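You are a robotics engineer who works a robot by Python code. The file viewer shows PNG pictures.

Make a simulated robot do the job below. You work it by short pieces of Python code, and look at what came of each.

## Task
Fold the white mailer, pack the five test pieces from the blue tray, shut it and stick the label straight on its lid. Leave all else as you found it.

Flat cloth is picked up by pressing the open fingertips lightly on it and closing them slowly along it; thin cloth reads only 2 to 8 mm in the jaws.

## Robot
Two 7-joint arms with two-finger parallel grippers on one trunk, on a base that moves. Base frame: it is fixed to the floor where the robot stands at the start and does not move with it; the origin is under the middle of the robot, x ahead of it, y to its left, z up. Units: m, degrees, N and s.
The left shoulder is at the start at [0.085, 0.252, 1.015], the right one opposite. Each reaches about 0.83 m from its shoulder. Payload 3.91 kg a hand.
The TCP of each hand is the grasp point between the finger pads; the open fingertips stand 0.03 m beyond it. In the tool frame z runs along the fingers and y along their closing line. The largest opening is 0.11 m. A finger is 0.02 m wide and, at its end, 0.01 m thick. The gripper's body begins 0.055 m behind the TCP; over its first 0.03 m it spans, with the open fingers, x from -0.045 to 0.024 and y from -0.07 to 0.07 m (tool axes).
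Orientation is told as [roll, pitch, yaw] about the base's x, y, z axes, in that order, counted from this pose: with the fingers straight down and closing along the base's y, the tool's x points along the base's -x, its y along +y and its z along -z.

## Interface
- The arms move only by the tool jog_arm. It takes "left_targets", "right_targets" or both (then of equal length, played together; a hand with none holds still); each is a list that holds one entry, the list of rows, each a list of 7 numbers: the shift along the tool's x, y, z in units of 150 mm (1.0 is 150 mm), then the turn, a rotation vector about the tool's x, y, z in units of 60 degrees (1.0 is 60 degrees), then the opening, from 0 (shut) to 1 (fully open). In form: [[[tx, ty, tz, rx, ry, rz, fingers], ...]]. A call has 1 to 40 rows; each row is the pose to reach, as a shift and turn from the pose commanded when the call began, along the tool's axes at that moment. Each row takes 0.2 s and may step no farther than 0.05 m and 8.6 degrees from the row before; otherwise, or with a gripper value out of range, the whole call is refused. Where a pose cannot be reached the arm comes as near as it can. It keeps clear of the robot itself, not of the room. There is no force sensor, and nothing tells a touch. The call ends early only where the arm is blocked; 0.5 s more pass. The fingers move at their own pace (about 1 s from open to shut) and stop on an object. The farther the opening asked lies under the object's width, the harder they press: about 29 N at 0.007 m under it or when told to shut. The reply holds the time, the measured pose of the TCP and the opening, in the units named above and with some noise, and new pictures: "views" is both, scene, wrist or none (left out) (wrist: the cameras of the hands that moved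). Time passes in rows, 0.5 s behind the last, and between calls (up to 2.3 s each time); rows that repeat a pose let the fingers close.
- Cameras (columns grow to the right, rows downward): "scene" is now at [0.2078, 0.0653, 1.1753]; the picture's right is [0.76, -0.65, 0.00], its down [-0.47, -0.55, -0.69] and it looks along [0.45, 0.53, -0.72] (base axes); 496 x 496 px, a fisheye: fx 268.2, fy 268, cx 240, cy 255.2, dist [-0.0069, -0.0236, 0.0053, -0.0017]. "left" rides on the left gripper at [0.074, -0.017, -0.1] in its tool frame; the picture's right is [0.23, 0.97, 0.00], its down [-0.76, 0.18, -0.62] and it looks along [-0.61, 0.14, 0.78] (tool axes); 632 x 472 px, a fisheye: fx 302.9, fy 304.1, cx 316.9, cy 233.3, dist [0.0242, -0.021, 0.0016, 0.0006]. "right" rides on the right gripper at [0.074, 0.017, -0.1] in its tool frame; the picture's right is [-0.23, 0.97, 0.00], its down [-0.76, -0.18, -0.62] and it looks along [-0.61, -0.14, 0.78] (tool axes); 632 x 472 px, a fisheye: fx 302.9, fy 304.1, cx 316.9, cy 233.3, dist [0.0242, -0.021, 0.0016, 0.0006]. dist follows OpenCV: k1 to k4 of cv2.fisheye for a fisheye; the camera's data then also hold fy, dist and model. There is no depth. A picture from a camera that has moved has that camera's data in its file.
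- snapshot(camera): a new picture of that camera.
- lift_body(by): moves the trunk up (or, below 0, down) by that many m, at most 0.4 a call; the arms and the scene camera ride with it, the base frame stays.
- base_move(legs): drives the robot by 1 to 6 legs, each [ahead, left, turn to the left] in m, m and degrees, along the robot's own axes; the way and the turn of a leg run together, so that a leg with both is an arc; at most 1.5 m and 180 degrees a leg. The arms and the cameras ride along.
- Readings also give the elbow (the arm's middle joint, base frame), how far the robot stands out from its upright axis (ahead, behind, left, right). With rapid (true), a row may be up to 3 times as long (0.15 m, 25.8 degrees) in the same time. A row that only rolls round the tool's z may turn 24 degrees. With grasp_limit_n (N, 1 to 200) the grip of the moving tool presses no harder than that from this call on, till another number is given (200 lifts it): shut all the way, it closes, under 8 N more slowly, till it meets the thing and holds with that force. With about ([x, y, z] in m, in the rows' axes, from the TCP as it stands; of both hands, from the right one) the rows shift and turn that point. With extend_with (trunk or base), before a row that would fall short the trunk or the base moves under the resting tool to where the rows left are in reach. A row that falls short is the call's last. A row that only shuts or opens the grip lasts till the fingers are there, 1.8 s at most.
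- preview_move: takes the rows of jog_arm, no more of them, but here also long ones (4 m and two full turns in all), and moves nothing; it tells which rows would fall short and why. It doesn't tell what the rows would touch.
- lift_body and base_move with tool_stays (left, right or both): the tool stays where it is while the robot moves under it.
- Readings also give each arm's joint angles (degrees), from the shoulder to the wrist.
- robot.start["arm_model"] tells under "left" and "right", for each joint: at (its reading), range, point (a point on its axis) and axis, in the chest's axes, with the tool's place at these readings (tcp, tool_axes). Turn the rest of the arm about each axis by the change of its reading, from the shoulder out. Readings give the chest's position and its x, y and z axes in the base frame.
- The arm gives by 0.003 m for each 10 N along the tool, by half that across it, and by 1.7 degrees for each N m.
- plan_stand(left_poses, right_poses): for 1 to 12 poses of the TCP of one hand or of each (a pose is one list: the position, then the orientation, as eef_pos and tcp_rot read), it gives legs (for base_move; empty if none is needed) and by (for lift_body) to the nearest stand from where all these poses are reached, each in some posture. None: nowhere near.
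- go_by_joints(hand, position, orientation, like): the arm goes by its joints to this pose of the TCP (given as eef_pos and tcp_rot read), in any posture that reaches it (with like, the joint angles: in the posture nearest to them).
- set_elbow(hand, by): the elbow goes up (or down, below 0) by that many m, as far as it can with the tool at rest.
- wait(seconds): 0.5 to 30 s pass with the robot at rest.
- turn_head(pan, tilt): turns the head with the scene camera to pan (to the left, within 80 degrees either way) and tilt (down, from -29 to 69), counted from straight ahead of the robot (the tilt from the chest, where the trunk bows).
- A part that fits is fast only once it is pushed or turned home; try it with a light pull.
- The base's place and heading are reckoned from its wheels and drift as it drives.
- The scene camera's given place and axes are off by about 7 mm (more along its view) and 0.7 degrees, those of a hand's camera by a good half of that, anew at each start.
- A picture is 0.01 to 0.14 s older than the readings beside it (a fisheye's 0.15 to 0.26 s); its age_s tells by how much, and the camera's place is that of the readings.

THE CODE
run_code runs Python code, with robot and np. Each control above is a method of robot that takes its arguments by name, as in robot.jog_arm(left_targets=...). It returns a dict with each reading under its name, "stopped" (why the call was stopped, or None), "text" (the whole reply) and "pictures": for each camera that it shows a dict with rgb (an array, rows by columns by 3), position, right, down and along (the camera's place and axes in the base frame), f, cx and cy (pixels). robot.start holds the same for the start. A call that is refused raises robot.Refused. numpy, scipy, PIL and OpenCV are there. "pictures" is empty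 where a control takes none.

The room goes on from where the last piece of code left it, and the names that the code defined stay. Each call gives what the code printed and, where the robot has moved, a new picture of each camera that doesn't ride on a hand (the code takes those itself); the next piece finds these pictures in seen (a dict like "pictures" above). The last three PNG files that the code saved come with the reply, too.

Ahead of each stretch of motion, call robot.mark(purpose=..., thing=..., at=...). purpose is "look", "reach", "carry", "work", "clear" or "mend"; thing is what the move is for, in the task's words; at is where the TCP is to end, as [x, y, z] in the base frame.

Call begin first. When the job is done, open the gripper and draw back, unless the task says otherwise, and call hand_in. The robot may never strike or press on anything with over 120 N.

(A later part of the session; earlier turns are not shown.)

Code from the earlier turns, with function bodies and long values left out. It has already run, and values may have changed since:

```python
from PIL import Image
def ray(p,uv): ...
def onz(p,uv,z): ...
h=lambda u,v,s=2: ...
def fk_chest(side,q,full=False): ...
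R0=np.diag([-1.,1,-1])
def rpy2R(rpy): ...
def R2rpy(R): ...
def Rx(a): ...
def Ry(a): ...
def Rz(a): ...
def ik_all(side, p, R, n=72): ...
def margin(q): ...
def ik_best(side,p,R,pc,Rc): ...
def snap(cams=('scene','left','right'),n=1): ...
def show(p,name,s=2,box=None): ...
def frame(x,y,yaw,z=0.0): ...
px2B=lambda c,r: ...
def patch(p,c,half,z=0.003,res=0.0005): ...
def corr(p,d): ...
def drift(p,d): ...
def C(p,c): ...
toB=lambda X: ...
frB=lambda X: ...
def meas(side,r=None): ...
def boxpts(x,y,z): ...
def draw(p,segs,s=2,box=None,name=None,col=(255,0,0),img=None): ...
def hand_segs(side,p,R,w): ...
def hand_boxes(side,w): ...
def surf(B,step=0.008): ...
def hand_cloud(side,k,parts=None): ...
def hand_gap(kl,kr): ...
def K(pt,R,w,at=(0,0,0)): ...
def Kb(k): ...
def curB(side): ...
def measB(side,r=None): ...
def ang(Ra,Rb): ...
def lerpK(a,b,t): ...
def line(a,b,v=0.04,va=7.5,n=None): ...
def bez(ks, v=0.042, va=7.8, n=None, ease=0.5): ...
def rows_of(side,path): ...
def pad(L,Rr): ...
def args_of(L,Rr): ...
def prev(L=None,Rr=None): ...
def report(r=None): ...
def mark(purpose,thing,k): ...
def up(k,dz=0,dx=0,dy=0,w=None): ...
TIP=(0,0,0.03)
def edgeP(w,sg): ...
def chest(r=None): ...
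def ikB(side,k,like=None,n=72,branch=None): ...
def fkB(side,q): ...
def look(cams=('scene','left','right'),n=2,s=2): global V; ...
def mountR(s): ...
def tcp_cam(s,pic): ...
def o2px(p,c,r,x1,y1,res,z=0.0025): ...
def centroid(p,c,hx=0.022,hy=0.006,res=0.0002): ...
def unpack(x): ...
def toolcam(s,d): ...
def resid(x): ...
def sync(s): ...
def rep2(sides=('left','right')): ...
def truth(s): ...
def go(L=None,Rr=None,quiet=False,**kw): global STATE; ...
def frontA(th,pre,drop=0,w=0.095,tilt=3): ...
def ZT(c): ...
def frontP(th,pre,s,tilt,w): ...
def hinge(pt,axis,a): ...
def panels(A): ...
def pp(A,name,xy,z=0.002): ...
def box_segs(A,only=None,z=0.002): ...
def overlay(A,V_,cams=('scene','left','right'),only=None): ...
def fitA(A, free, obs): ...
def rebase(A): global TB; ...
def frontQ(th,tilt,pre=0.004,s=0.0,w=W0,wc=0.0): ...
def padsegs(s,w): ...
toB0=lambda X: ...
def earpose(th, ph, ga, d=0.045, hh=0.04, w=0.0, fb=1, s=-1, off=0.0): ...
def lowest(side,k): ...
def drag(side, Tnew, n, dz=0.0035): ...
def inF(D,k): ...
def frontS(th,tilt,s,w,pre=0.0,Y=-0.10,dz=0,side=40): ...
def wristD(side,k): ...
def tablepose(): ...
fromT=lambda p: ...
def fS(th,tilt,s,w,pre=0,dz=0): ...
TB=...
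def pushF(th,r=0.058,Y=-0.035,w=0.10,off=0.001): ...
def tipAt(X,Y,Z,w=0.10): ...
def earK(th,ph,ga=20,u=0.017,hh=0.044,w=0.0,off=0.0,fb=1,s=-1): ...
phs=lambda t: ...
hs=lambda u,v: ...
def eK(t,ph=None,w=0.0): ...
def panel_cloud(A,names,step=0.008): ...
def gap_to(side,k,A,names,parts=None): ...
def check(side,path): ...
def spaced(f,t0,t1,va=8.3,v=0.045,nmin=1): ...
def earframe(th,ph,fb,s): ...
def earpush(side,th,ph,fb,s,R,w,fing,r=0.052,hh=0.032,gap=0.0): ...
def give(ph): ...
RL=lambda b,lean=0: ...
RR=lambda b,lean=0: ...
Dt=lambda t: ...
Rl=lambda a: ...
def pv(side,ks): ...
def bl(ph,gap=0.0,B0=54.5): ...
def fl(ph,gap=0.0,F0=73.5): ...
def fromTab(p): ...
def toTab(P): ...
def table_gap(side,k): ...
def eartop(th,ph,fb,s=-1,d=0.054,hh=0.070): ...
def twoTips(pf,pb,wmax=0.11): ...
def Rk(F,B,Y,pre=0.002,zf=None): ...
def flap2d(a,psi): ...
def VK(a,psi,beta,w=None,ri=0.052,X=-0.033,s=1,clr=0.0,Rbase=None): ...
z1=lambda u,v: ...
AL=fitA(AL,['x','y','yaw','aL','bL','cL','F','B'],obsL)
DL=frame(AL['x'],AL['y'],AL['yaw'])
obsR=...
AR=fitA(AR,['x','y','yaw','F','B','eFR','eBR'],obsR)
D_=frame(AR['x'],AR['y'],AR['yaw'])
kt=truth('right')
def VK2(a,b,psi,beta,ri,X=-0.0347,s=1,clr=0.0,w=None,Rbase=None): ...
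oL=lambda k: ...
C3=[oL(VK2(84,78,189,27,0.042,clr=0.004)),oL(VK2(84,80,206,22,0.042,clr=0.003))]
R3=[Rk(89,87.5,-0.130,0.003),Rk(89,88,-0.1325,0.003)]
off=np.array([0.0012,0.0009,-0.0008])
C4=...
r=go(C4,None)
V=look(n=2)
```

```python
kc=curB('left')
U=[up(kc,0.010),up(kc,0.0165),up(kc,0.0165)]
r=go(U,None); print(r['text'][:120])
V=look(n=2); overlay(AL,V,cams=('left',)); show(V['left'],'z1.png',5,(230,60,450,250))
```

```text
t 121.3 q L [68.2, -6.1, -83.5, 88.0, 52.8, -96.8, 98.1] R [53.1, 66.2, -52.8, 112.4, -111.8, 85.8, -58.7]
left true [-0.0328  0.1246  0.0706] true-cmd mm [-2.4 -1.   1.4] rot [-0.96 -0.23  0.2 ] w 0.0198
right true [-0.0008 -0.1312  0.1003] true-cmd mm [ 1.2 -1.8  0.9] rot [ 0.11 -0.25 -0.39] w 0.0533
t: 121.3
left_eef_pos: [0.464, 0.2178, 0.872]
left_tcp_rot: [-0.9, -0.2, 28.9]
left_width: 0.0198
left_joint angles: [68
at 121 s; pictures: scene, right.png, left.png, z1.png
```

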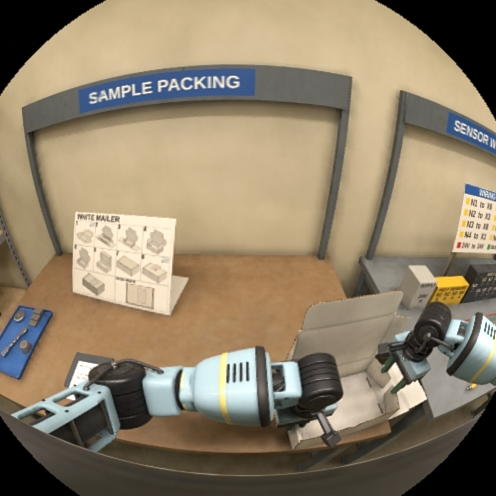

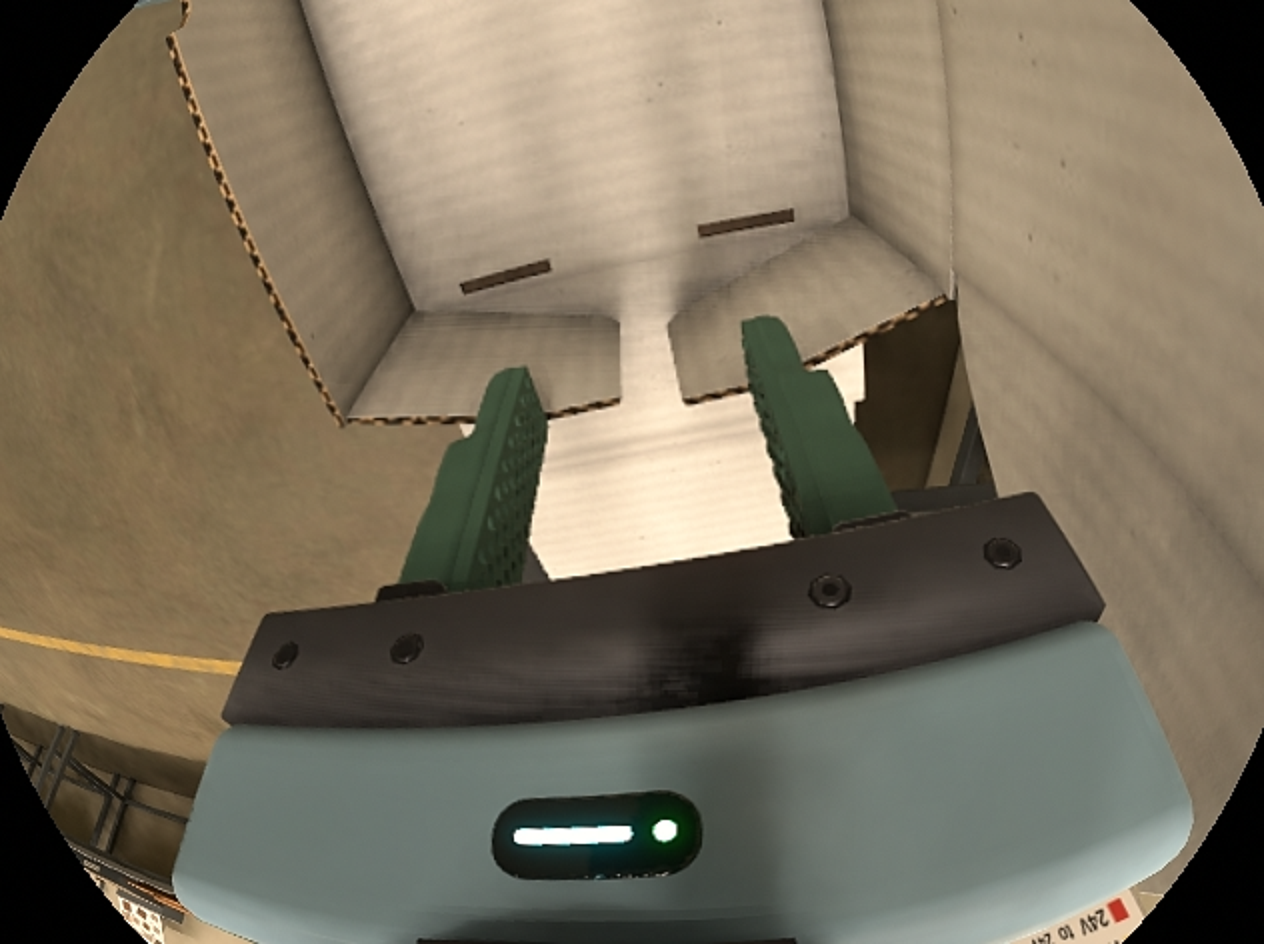

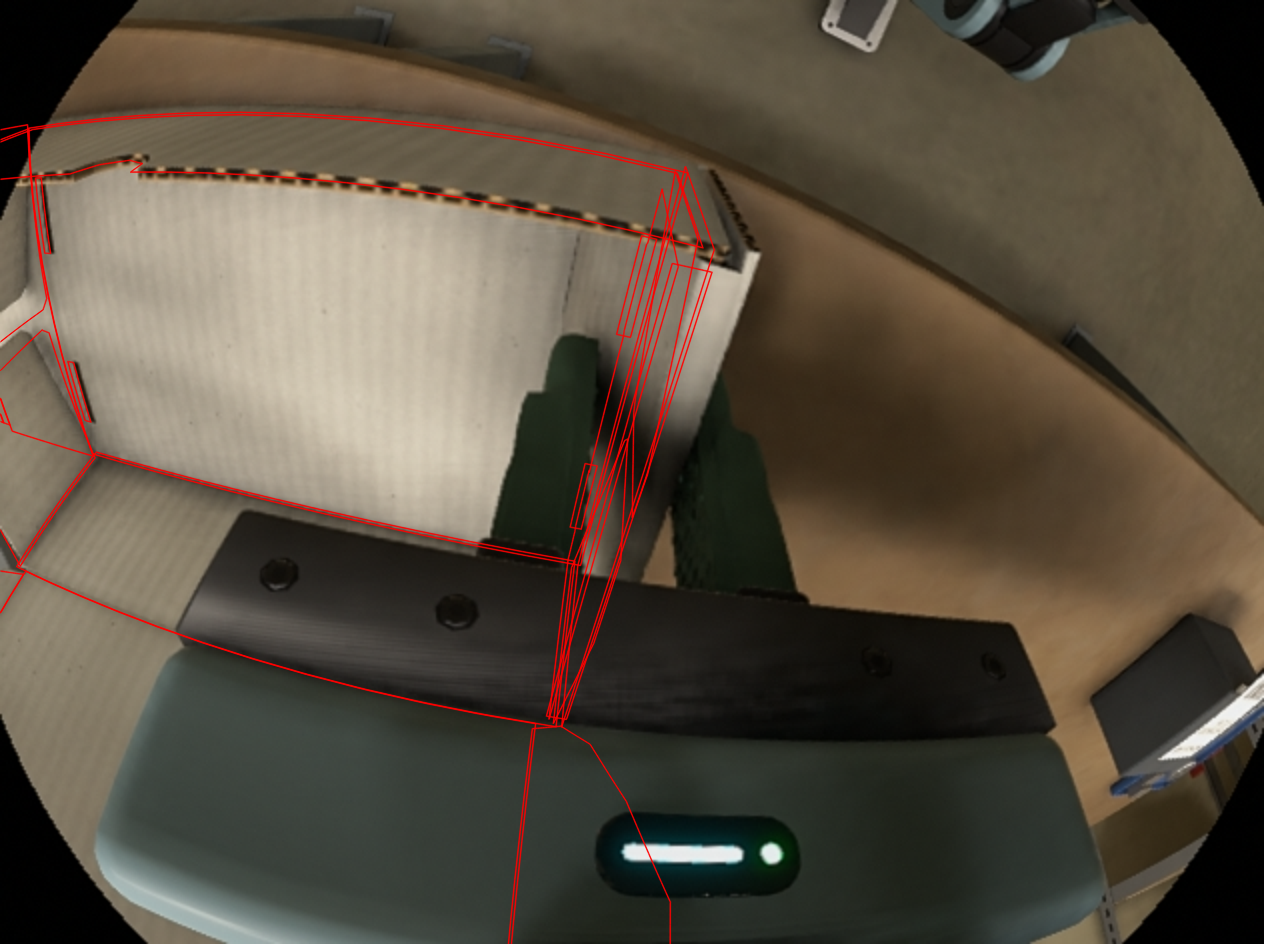

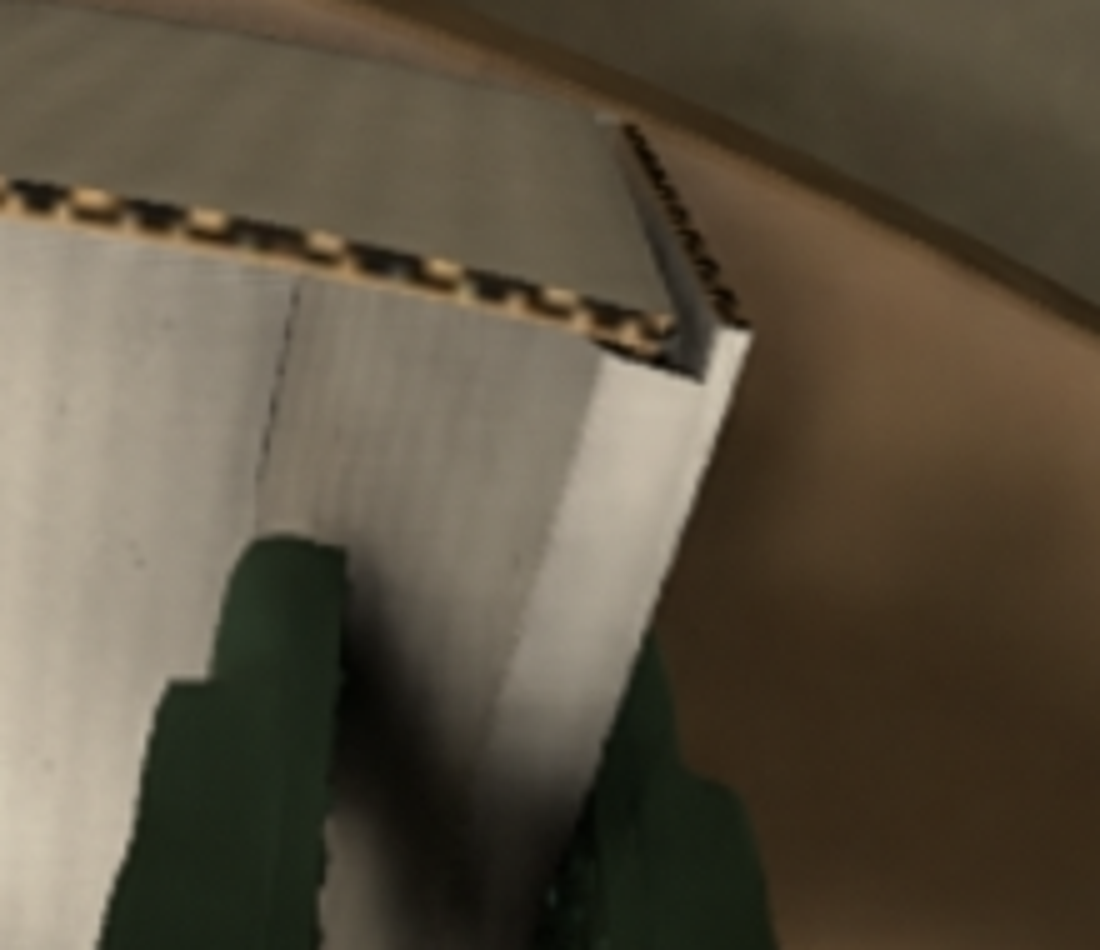

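```python
V=look(n=4); rep2()
z5=lambda u,v:(230+(u+0.5)/5-0.5,60+(v+0.5)/5-0.5)
for nm,uv,z in[('tab a',z5(298,290),0.002),('tab b',z5(256,490),0.002),('outer base corner',z5(638,124),0.001),('front wall foot',z5(597,117),0.001),('outer top',z5(752,330),0.0785),('front top',z5(672,335),0.076),('c corner',z5(600,358),0.0785),('b corner',z5(704,382),0.0785)]:
    print(nm,np.round(toB(onz(V['left'],uv,TB[2,3]+z)),4))
for uv in[(42,182),(52,252),(74,362),(92,421)]: print(np.round(toB(onz(V['left'],h(*uv),TB[2,3]+0.002)),4))
g=V['left']['rgb'].astype(float); im=np.clip((g-60)*255/(200-60),0,255).astype(np.uint8)
Image.fromarray(im[95:185,255:345]).resize((1080,1080),Image.BICUBIC).save('z1.png')
```

```text
left true [-0.0328  0.1246  0.0706] true-cmd mm [-2.4 -1.   1.4] rot [-0.96 -0.23  0.2 ] w 0.0198
right true [-0.0008 -0.1312  0.1003] true-cmd mm [ 1.2 -1.8  0.9] rot [ 0.11 -0.25 -0.39] w 0.0533
tab a [[-0.053   0.1029  0.002 ]]
tab b [[-0.0263  0.1024  0.002 ]]
outer base corner [[-0.0811  0.1363  0.001 ]]
front wall foot [[-0.0807  0.1316  0.001 ]]
outer top [[-0.0818  0.1354  0.0785]]
front top [[-0.0793  0.1308  0.076 ]]
c corner [[-0.0773  0.1261  0.0785]]
b corner [[-0.0774  0.1333  0.0785]]
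[[-0.058  -0.1188  0.002 ]]
[[-0.0272 -0.1183  0.002 ]]
[[ 0.0265 -0.1198  0.002 ]]
[[ 0.0593 -0.1194  0.002 ]]
at 121 s; pictures: left.png, right.png, z1.png
```

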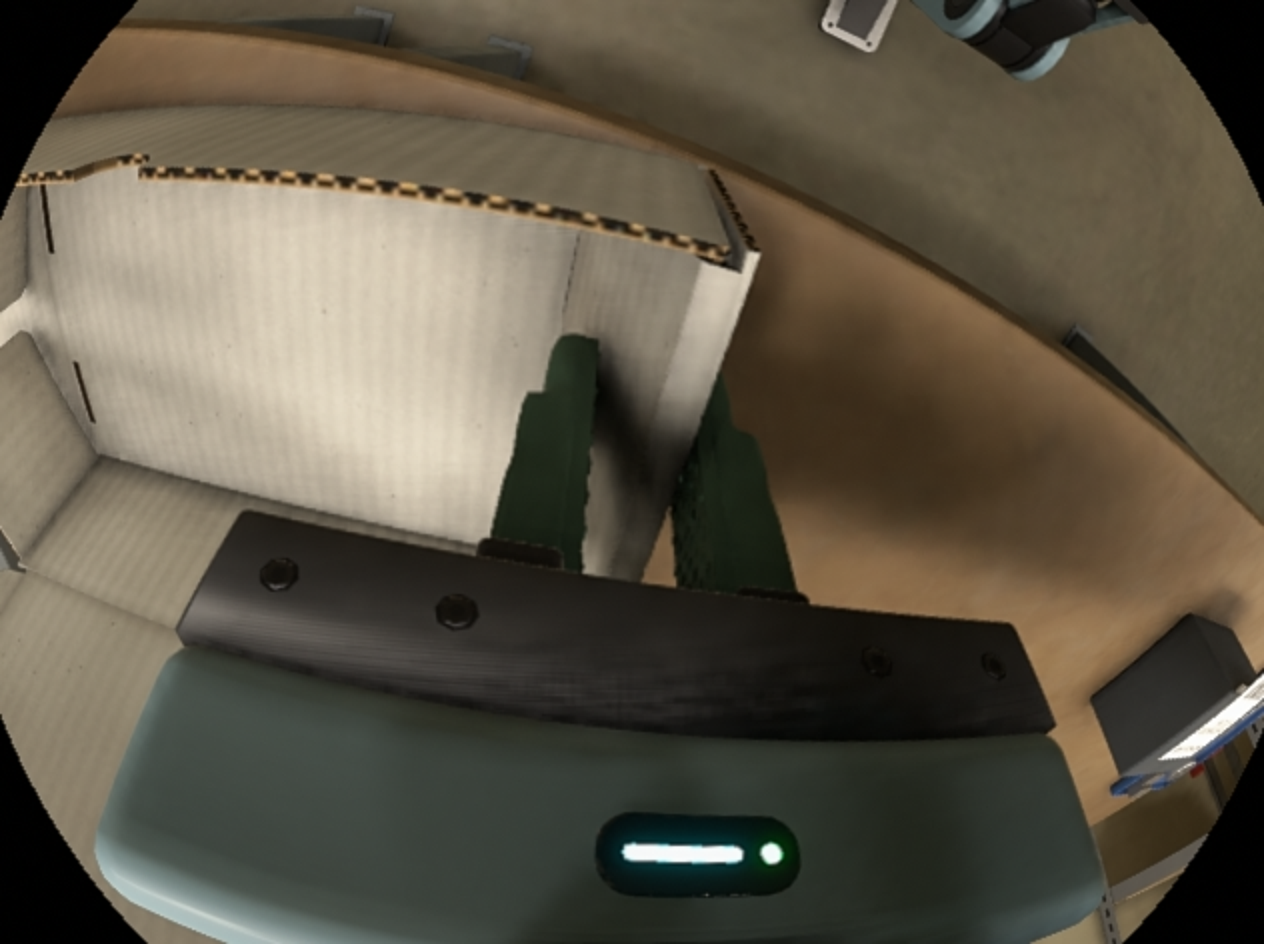

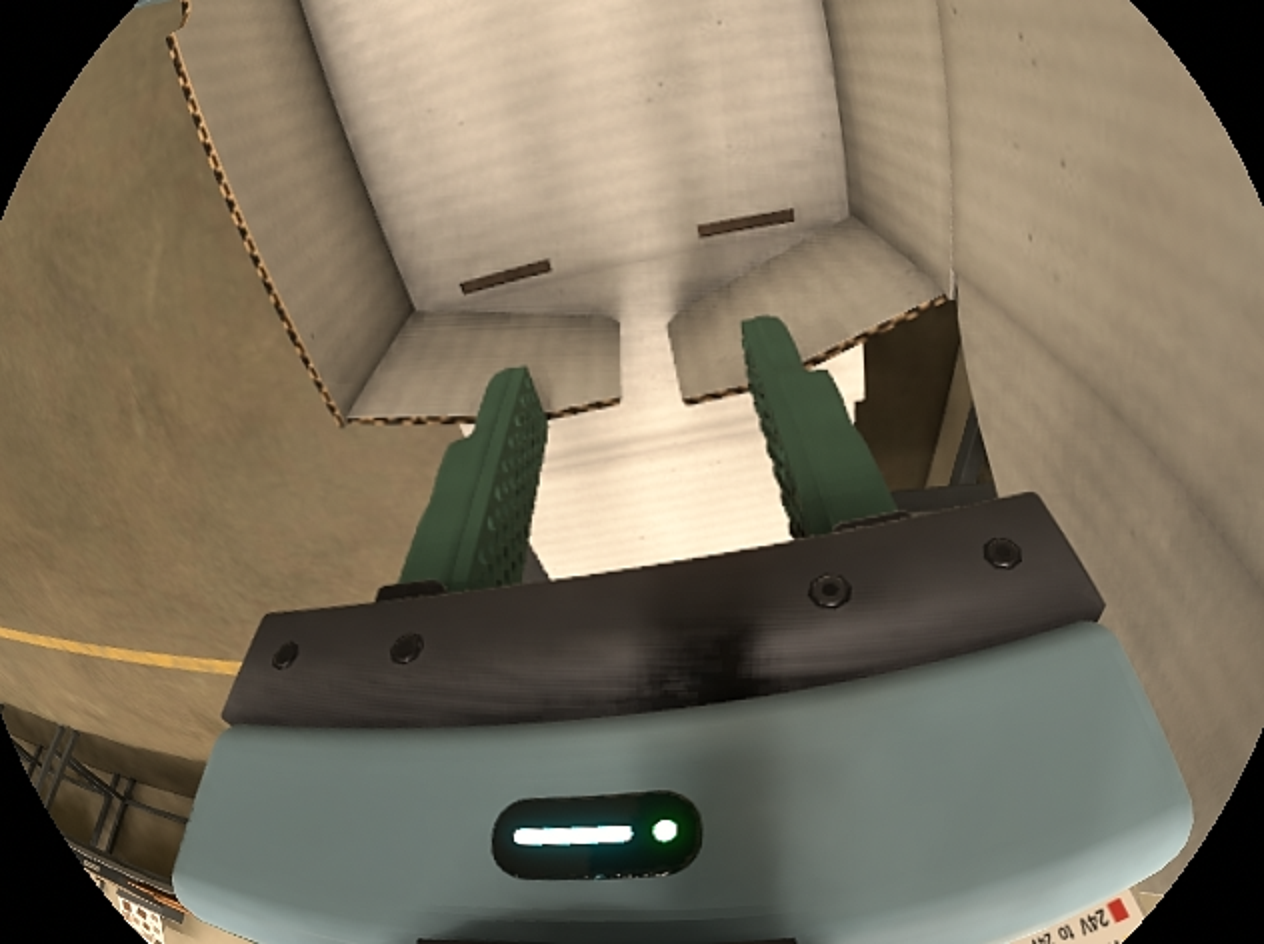

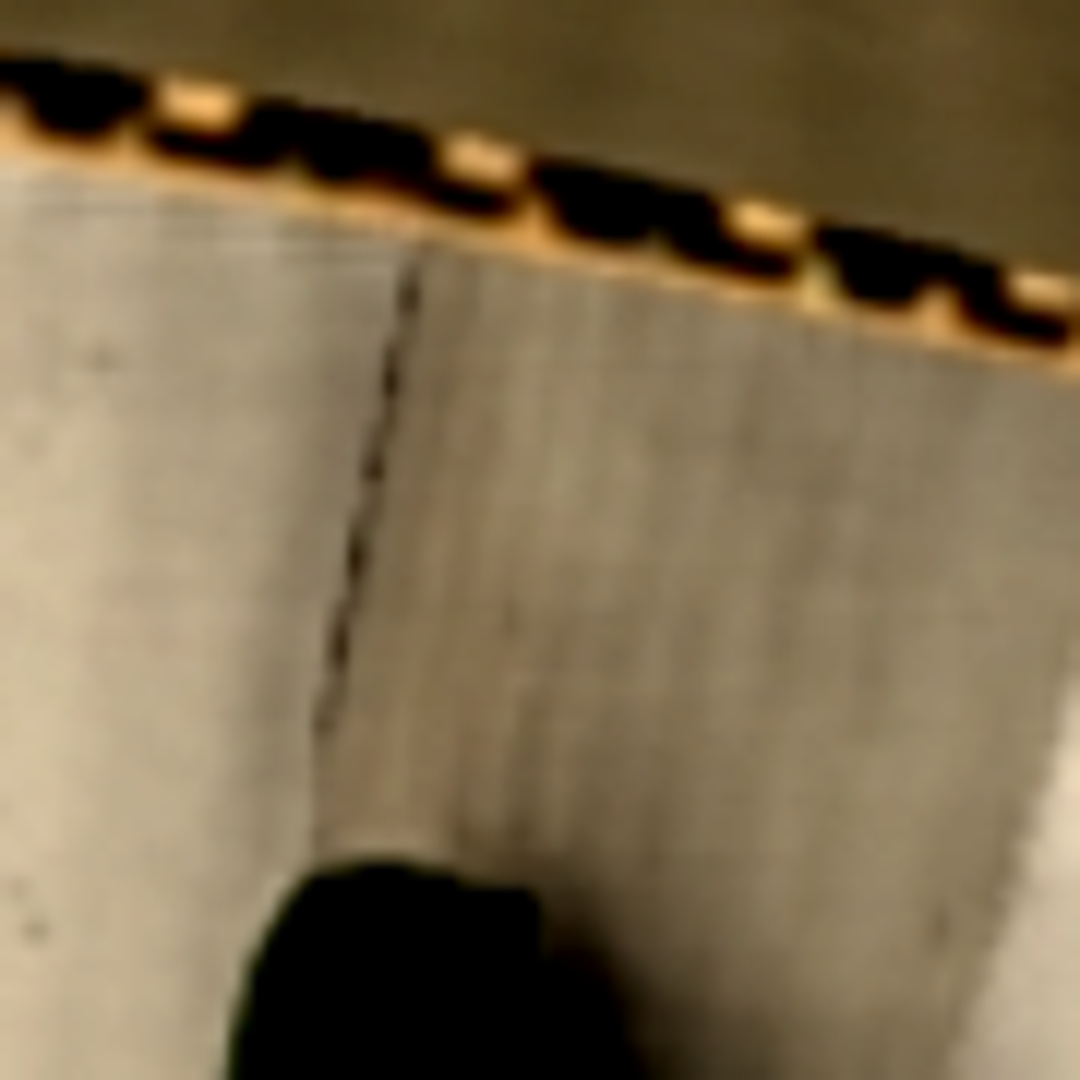

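```python
kc=curB('left'); Yo=0.1355
mk=lambda w,z,Y=None:(np.array([kc[0][0],Yo-w/2 if Y is None else Y,z]),kc[1],w)
G=[mk(0.031,0.067),mk(0.037,0.052),mk(0.037,0.040),mk(0.025,0.040),mk(0.012,0.0405),mk(0.0,0.041,Yo-0.0045),mk(0.0,0.041,Yo-0.0045)]
r=go(G,None); print(r['text'])
V=look(n=2); show(V['left'],'z1.png',5,(230,60,450,250))
```

```text
t 123.7 q L [66.8, -5.5, -85.9, 85.7, 51.8, -94.0, 96.9] R [53.0, 66.0, -52.9, 112.1, -111.9, 85.8, -58.8]
left true [-0.0313  0.1302  0.0443] true-cmd mm [-0.9 -0.8  3.3] rot [ 0.02 -0.3  -0.05] w 0.0086
right true [-0.0004 -0.1304  0.0998] true-cmd mm [ 1.6 -1.   0.4] rot [ 0.06 -0.05 -0.52] w 0.0537
t: 123.7
left_eef_pos: [0.4625, 0.2235, 0.8448]
left_tcp_rot: [-0.1, -0.3, 28.7]
left_width: 0.0086
left_joint angles: [66.8, -5.5, -85.9, 85.7, 51.8, -94.0, 96.9]
left_elbow: [0.3297, 0.4996, 1.0316]
right_eef_pos: [0.6164, 0.0118, 0.8996]
right_tcp_rot: [0.8, 0.2, -60.9]
right_width: 0.0537
right_joint angles: [53.0, 66.0, -52.9, 112.1, -111.9, 85.8, -58.8]
right_elbow: [0.4376, -0.2431, 1.1178]
left joints allow a turn about the tool's z of: [280.0, -90.0]
trunk travel left (down, up): [-0.484, 0.031]
robot x, y, heading: [0.1214, 0.221, 20.3]
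stands out: [0.452, 0.28, 0.313, 0.622]
chest position: [0.1274, 0.2244, 1.2352]
chest axes: [[0.9098, 0.3328, -0.2479], [-0.3437, 0.9391, -0.0006], [0.2326, 0.0858, 0.9688]]
head pan, tilt: [0.0, 35.1]
at 124 s; pictures: scene, left.png, right.png, z1.png
```

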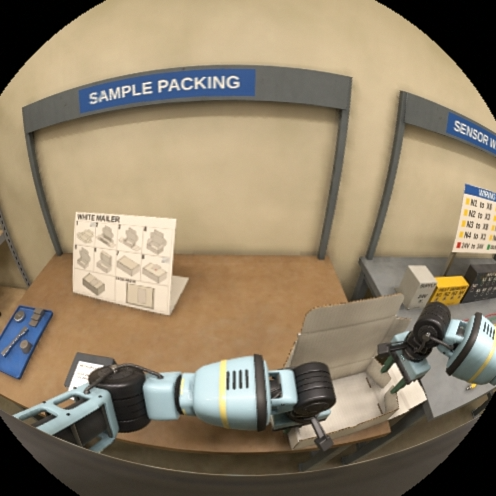

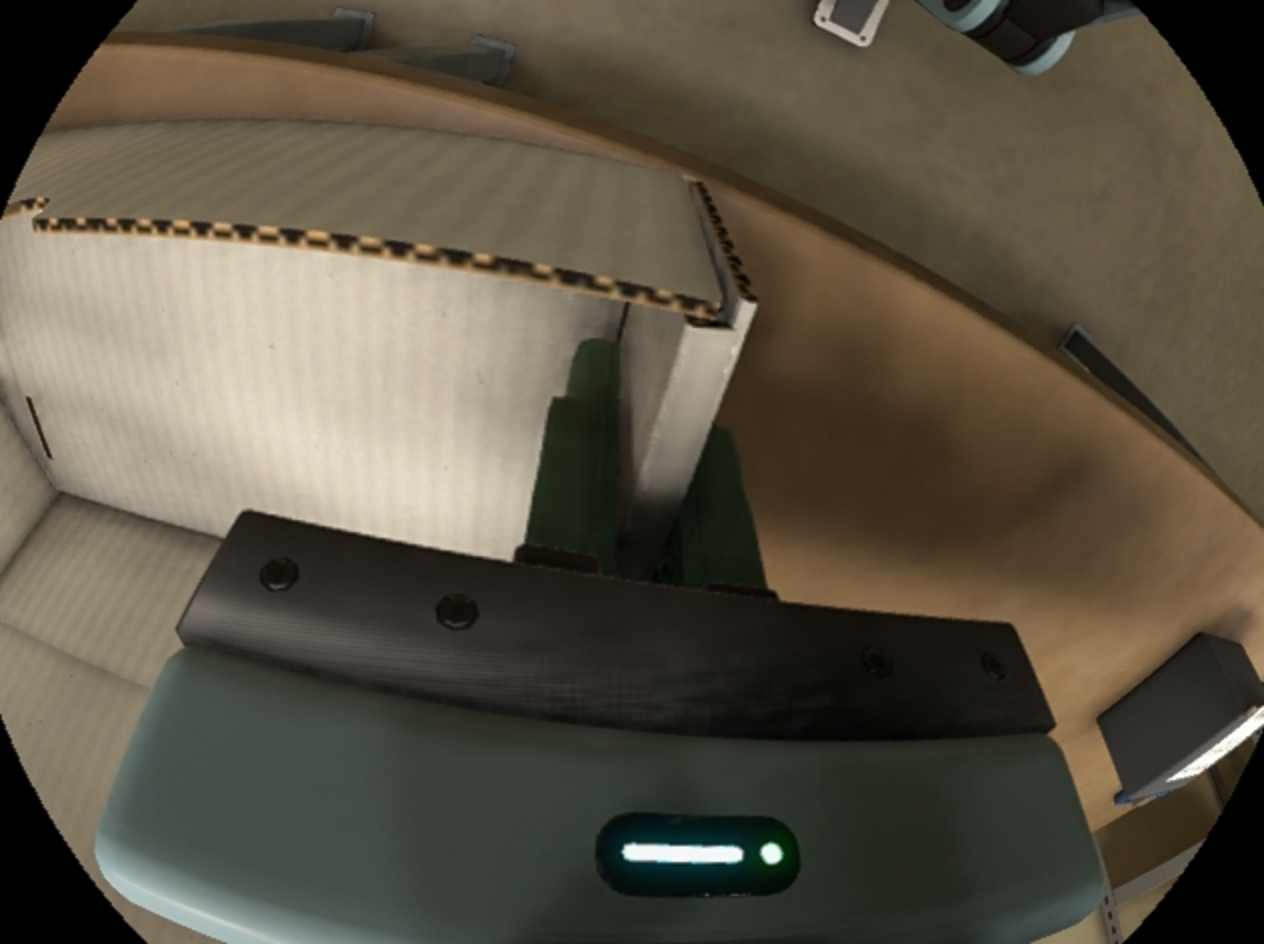

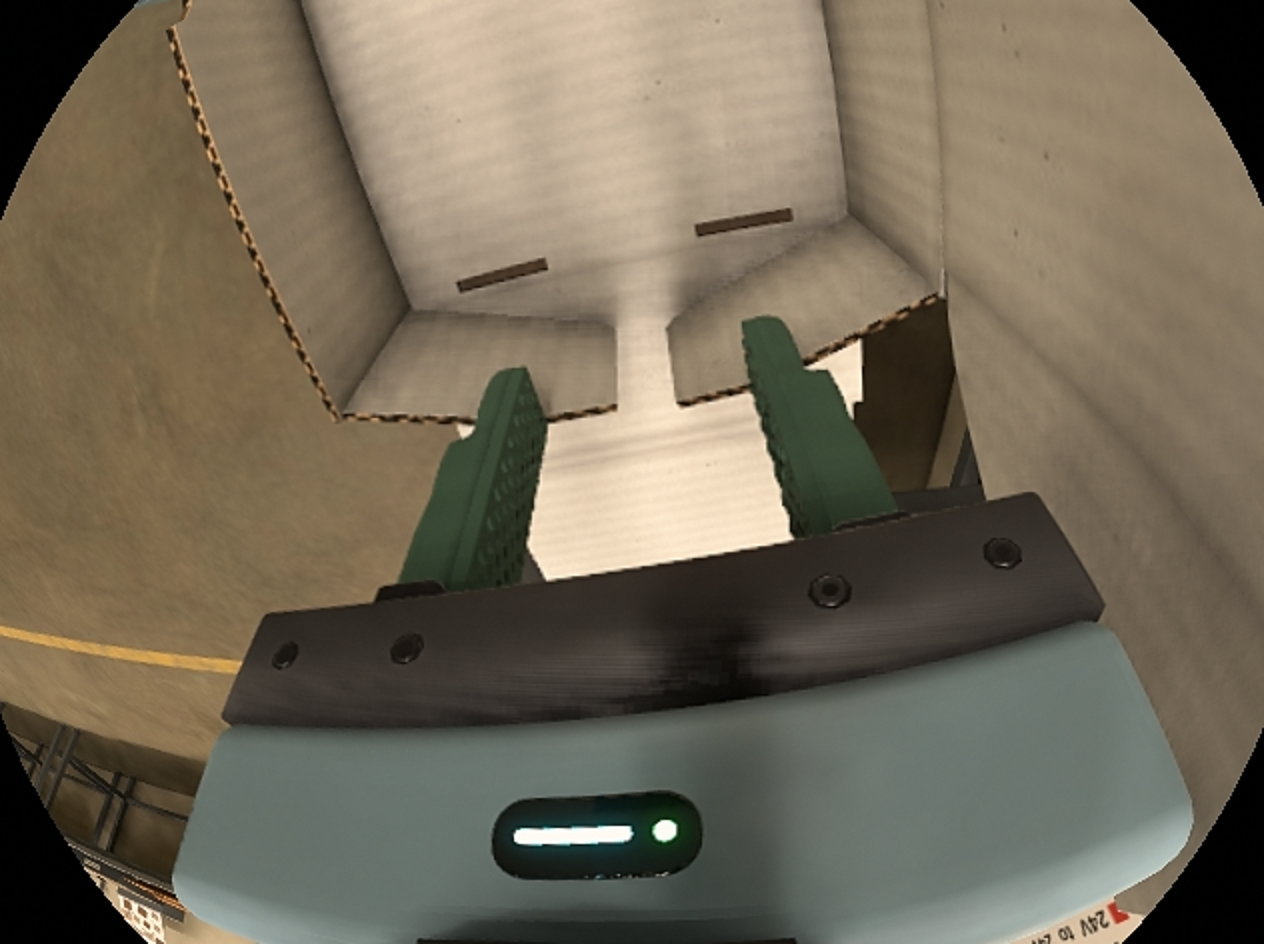

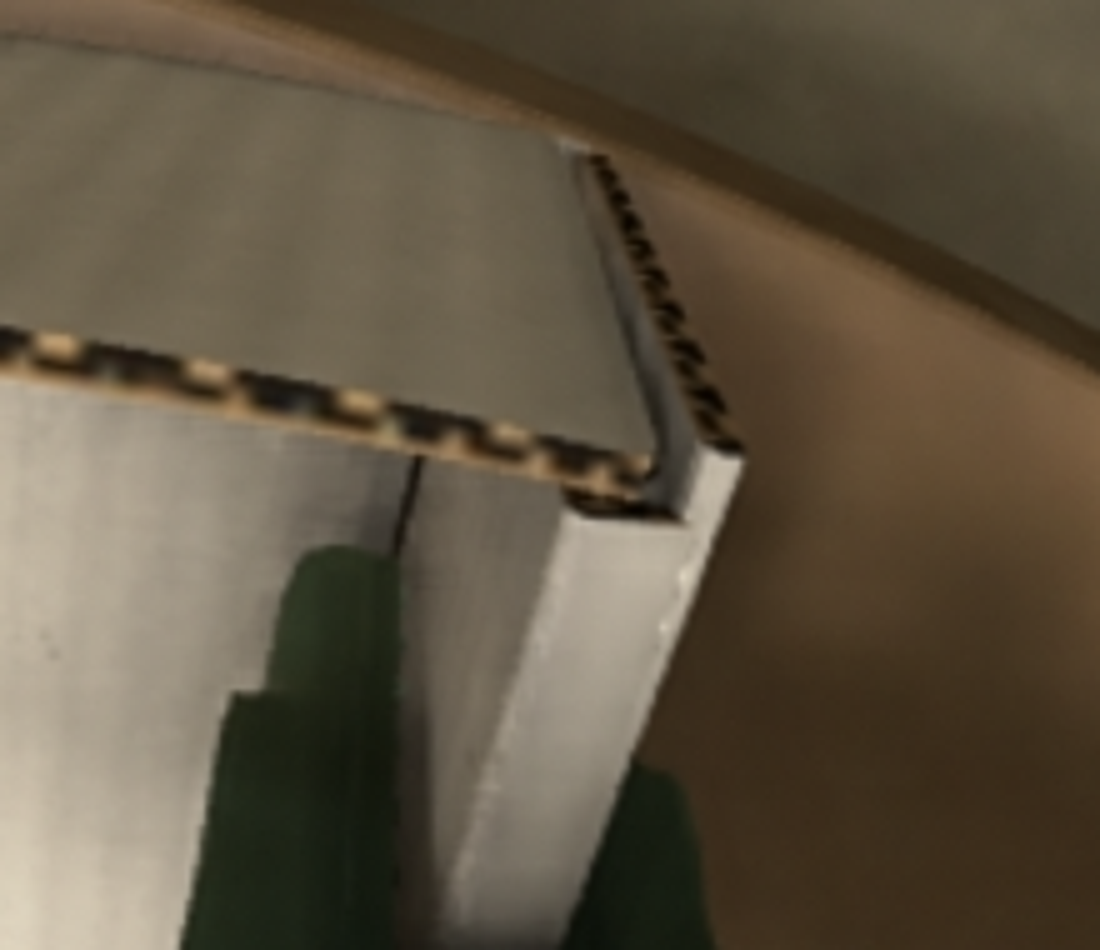

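```python
V=look(n=6); rep2()
def onx(p,uv,X,T=None):
    o=toB(np.array(p['position'])); d=TB[:3,:3].T@np.ravel(ray(p,uv)); return o+d*(X-o[0])/d[0]
def ony(p,uv,Y):
    o=toB(np.array(p['position'])); d=TB[:3,:3].T@np.ravel(ray(p,uv)); return o+d*(Y-o[1])/d[1]
for nm,uv,z in[('line a',z5(418,460),0.002),('line b',z5(398,552),0.002),('outer base corner',z5(607,156),0.001),('front wall foot',z5(557,143),0.001)]:
    print(nm,np.round(toB(onz(V['left'],uv,TB[2,3]+z)),4))
X0=toB(onz(V['left'],z5(607,156),TB[2,3]+0.001))[0][0]+0.083
for nm,uv,X in[('outer top',z5(745,456),-0.083),('c top corner',z5(566,514),-0.0785),('rim at b',z5(684,521),-0.0787)]:
    print(nm,np.round(onx(V['left'],uv,X0+X),4))
g=V['left']['rgb'].astype(float); im=np.clip((g-20)*255/(180-20),0,255).astype(np.uint8)
Image.fromarray(im[135:205,290:385]).resize((1330,980),Image.BICUBIC).save('z1.png')
```

```text
left true [-0.0313  0.1302  0.0443] true-cmd mm [-0.9 -0.8  3.3] rot [ 0.02 -0.3  -0.05] w 0.0086
right true [-0.0004 -0.1304  0.0998] true-cmd mm [ 1.6 -1.   0.4] rot [ 0.06 -0.05 -0.52] w 0.0537
line a [[-0.0443  0.1258  0.002 ]]
line b [[-0.0332  0.126   0.002 ]]
outer base corner [[-0.0797  0.1367  0.001 ]]
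front wall foot [[-0.0798  0.1317  0.001 ]]
outer top [-0.0797  0.1364  0.075 ]
c top corner [-0.0752  0.1275  0.0774]
rim at b [-0.0754  0.1342  0.0754]
at 124 s; pictures: left.png, right.png, z1.png
```

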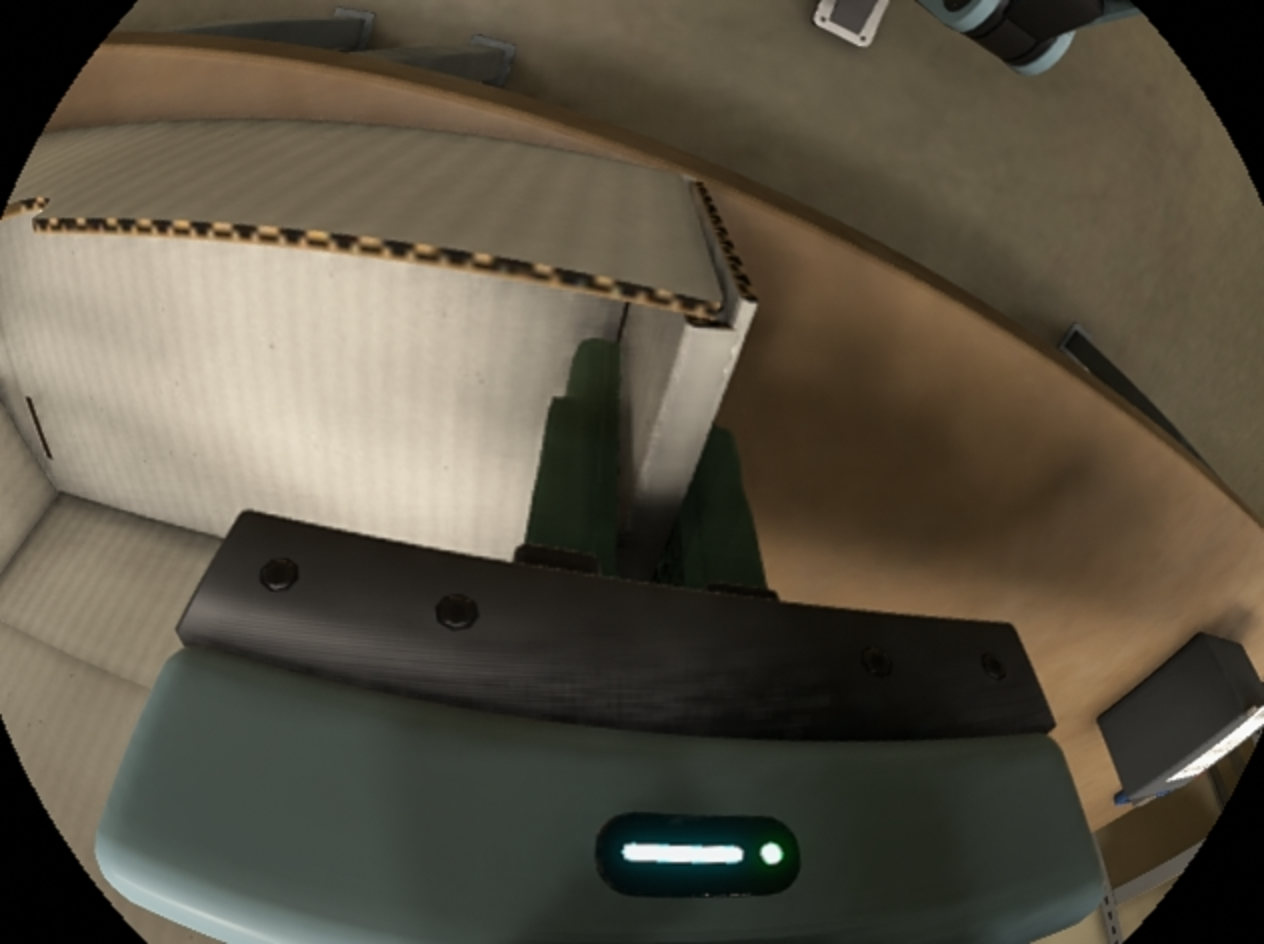

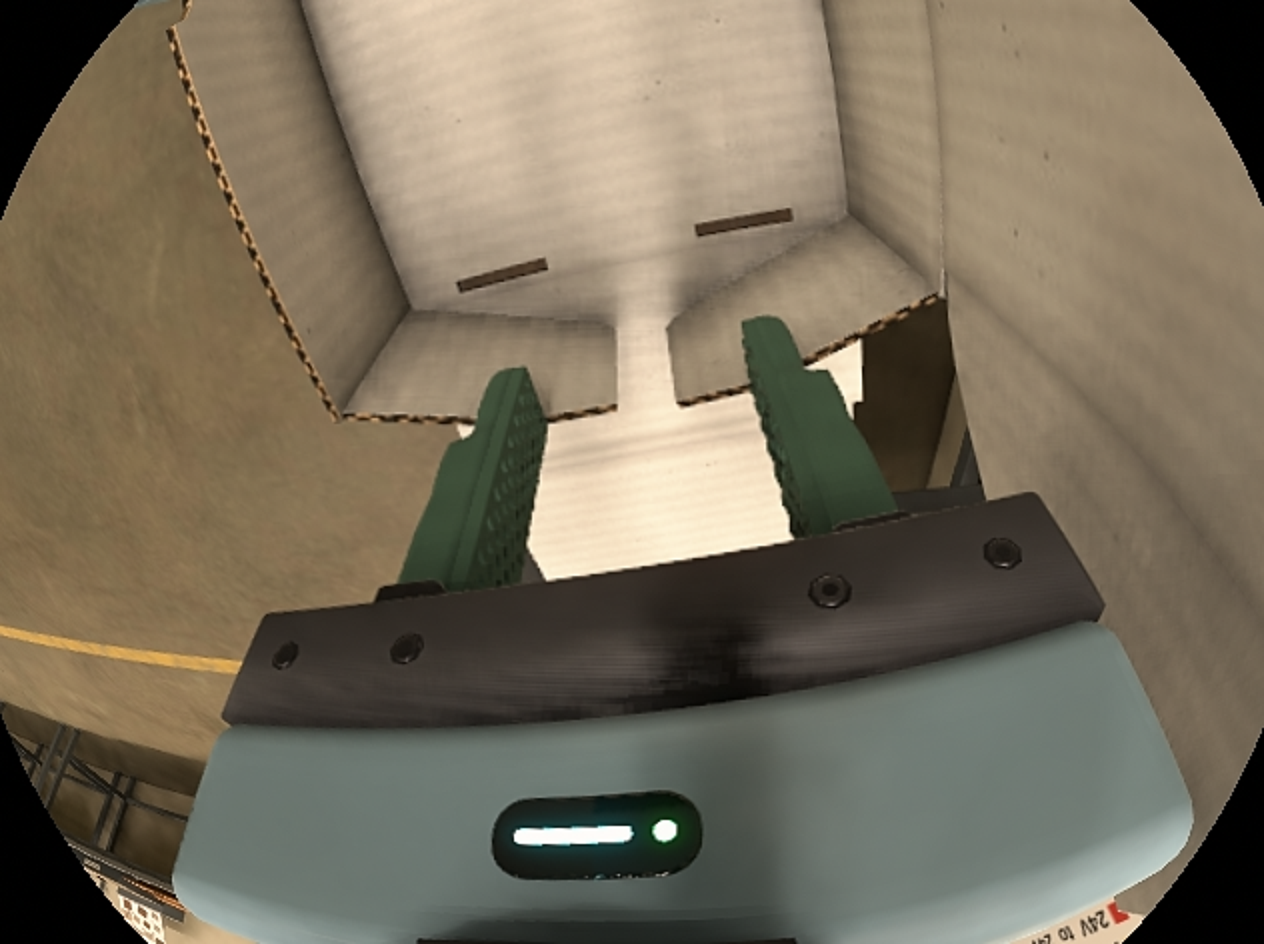

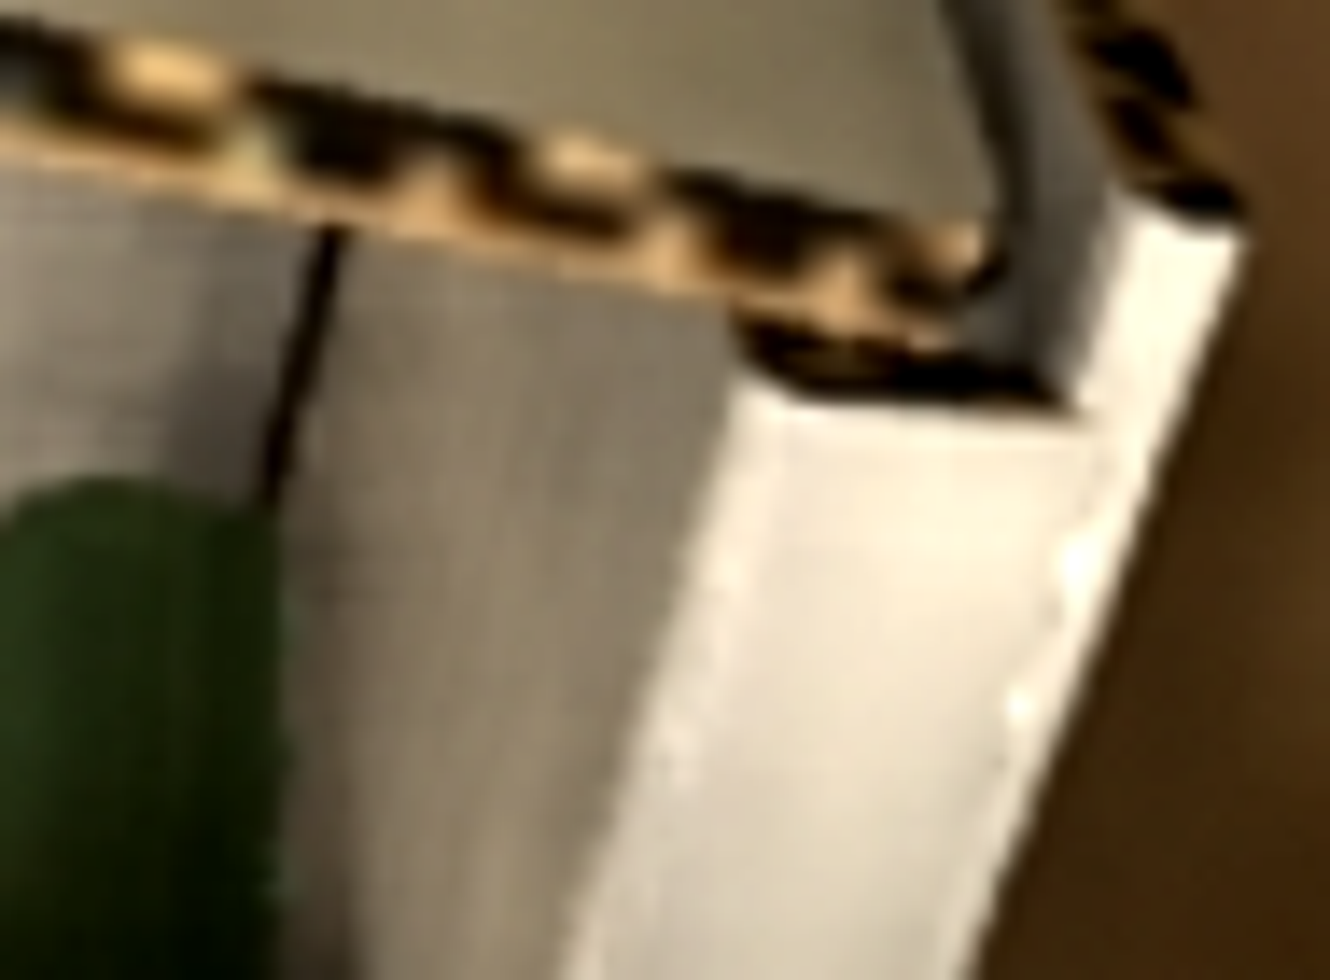

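```python
kc=curB('left')
r=go([up(kc,-0.006),up(kc,-0.012),up(kc,-0.013)],None); print(r['text'][:150])
V=look(n=3); show(V['left'],'z1.png',5,(230,60,450,250))
```

```text
t 124.6 q L [66.5, -5.7, -85.8, 85.0, 51.5, -93.9, 96.5] R [53.0, 65.9, -53.0, 111.9, -112.0, 85.8, -59.0]
left true [-0.0313  0.1306  0.0422] true-cmd mm [-0.8 -0.4 14.2] rot [-0.01 -0.31 -0.03] w 0.0091
right true [-0.0005 -0.1301  0.0998] true-cmd mm [ 1.4 -0.7  0.4] rot [-0.01 -0.08 -0.46] w 0.0531
t: 124.6
left_eef_pos: [0.4617, 0.223, 0.8436]
left_tcp_rot: [0.0, -0.3, 28.7]
left_width: 0.0091
left_joint angles: [66.5, -5.7, -85.8, 85.0, 51.5, -
at 125 s; pictures: scene, left.png, right.png, z1.png
```

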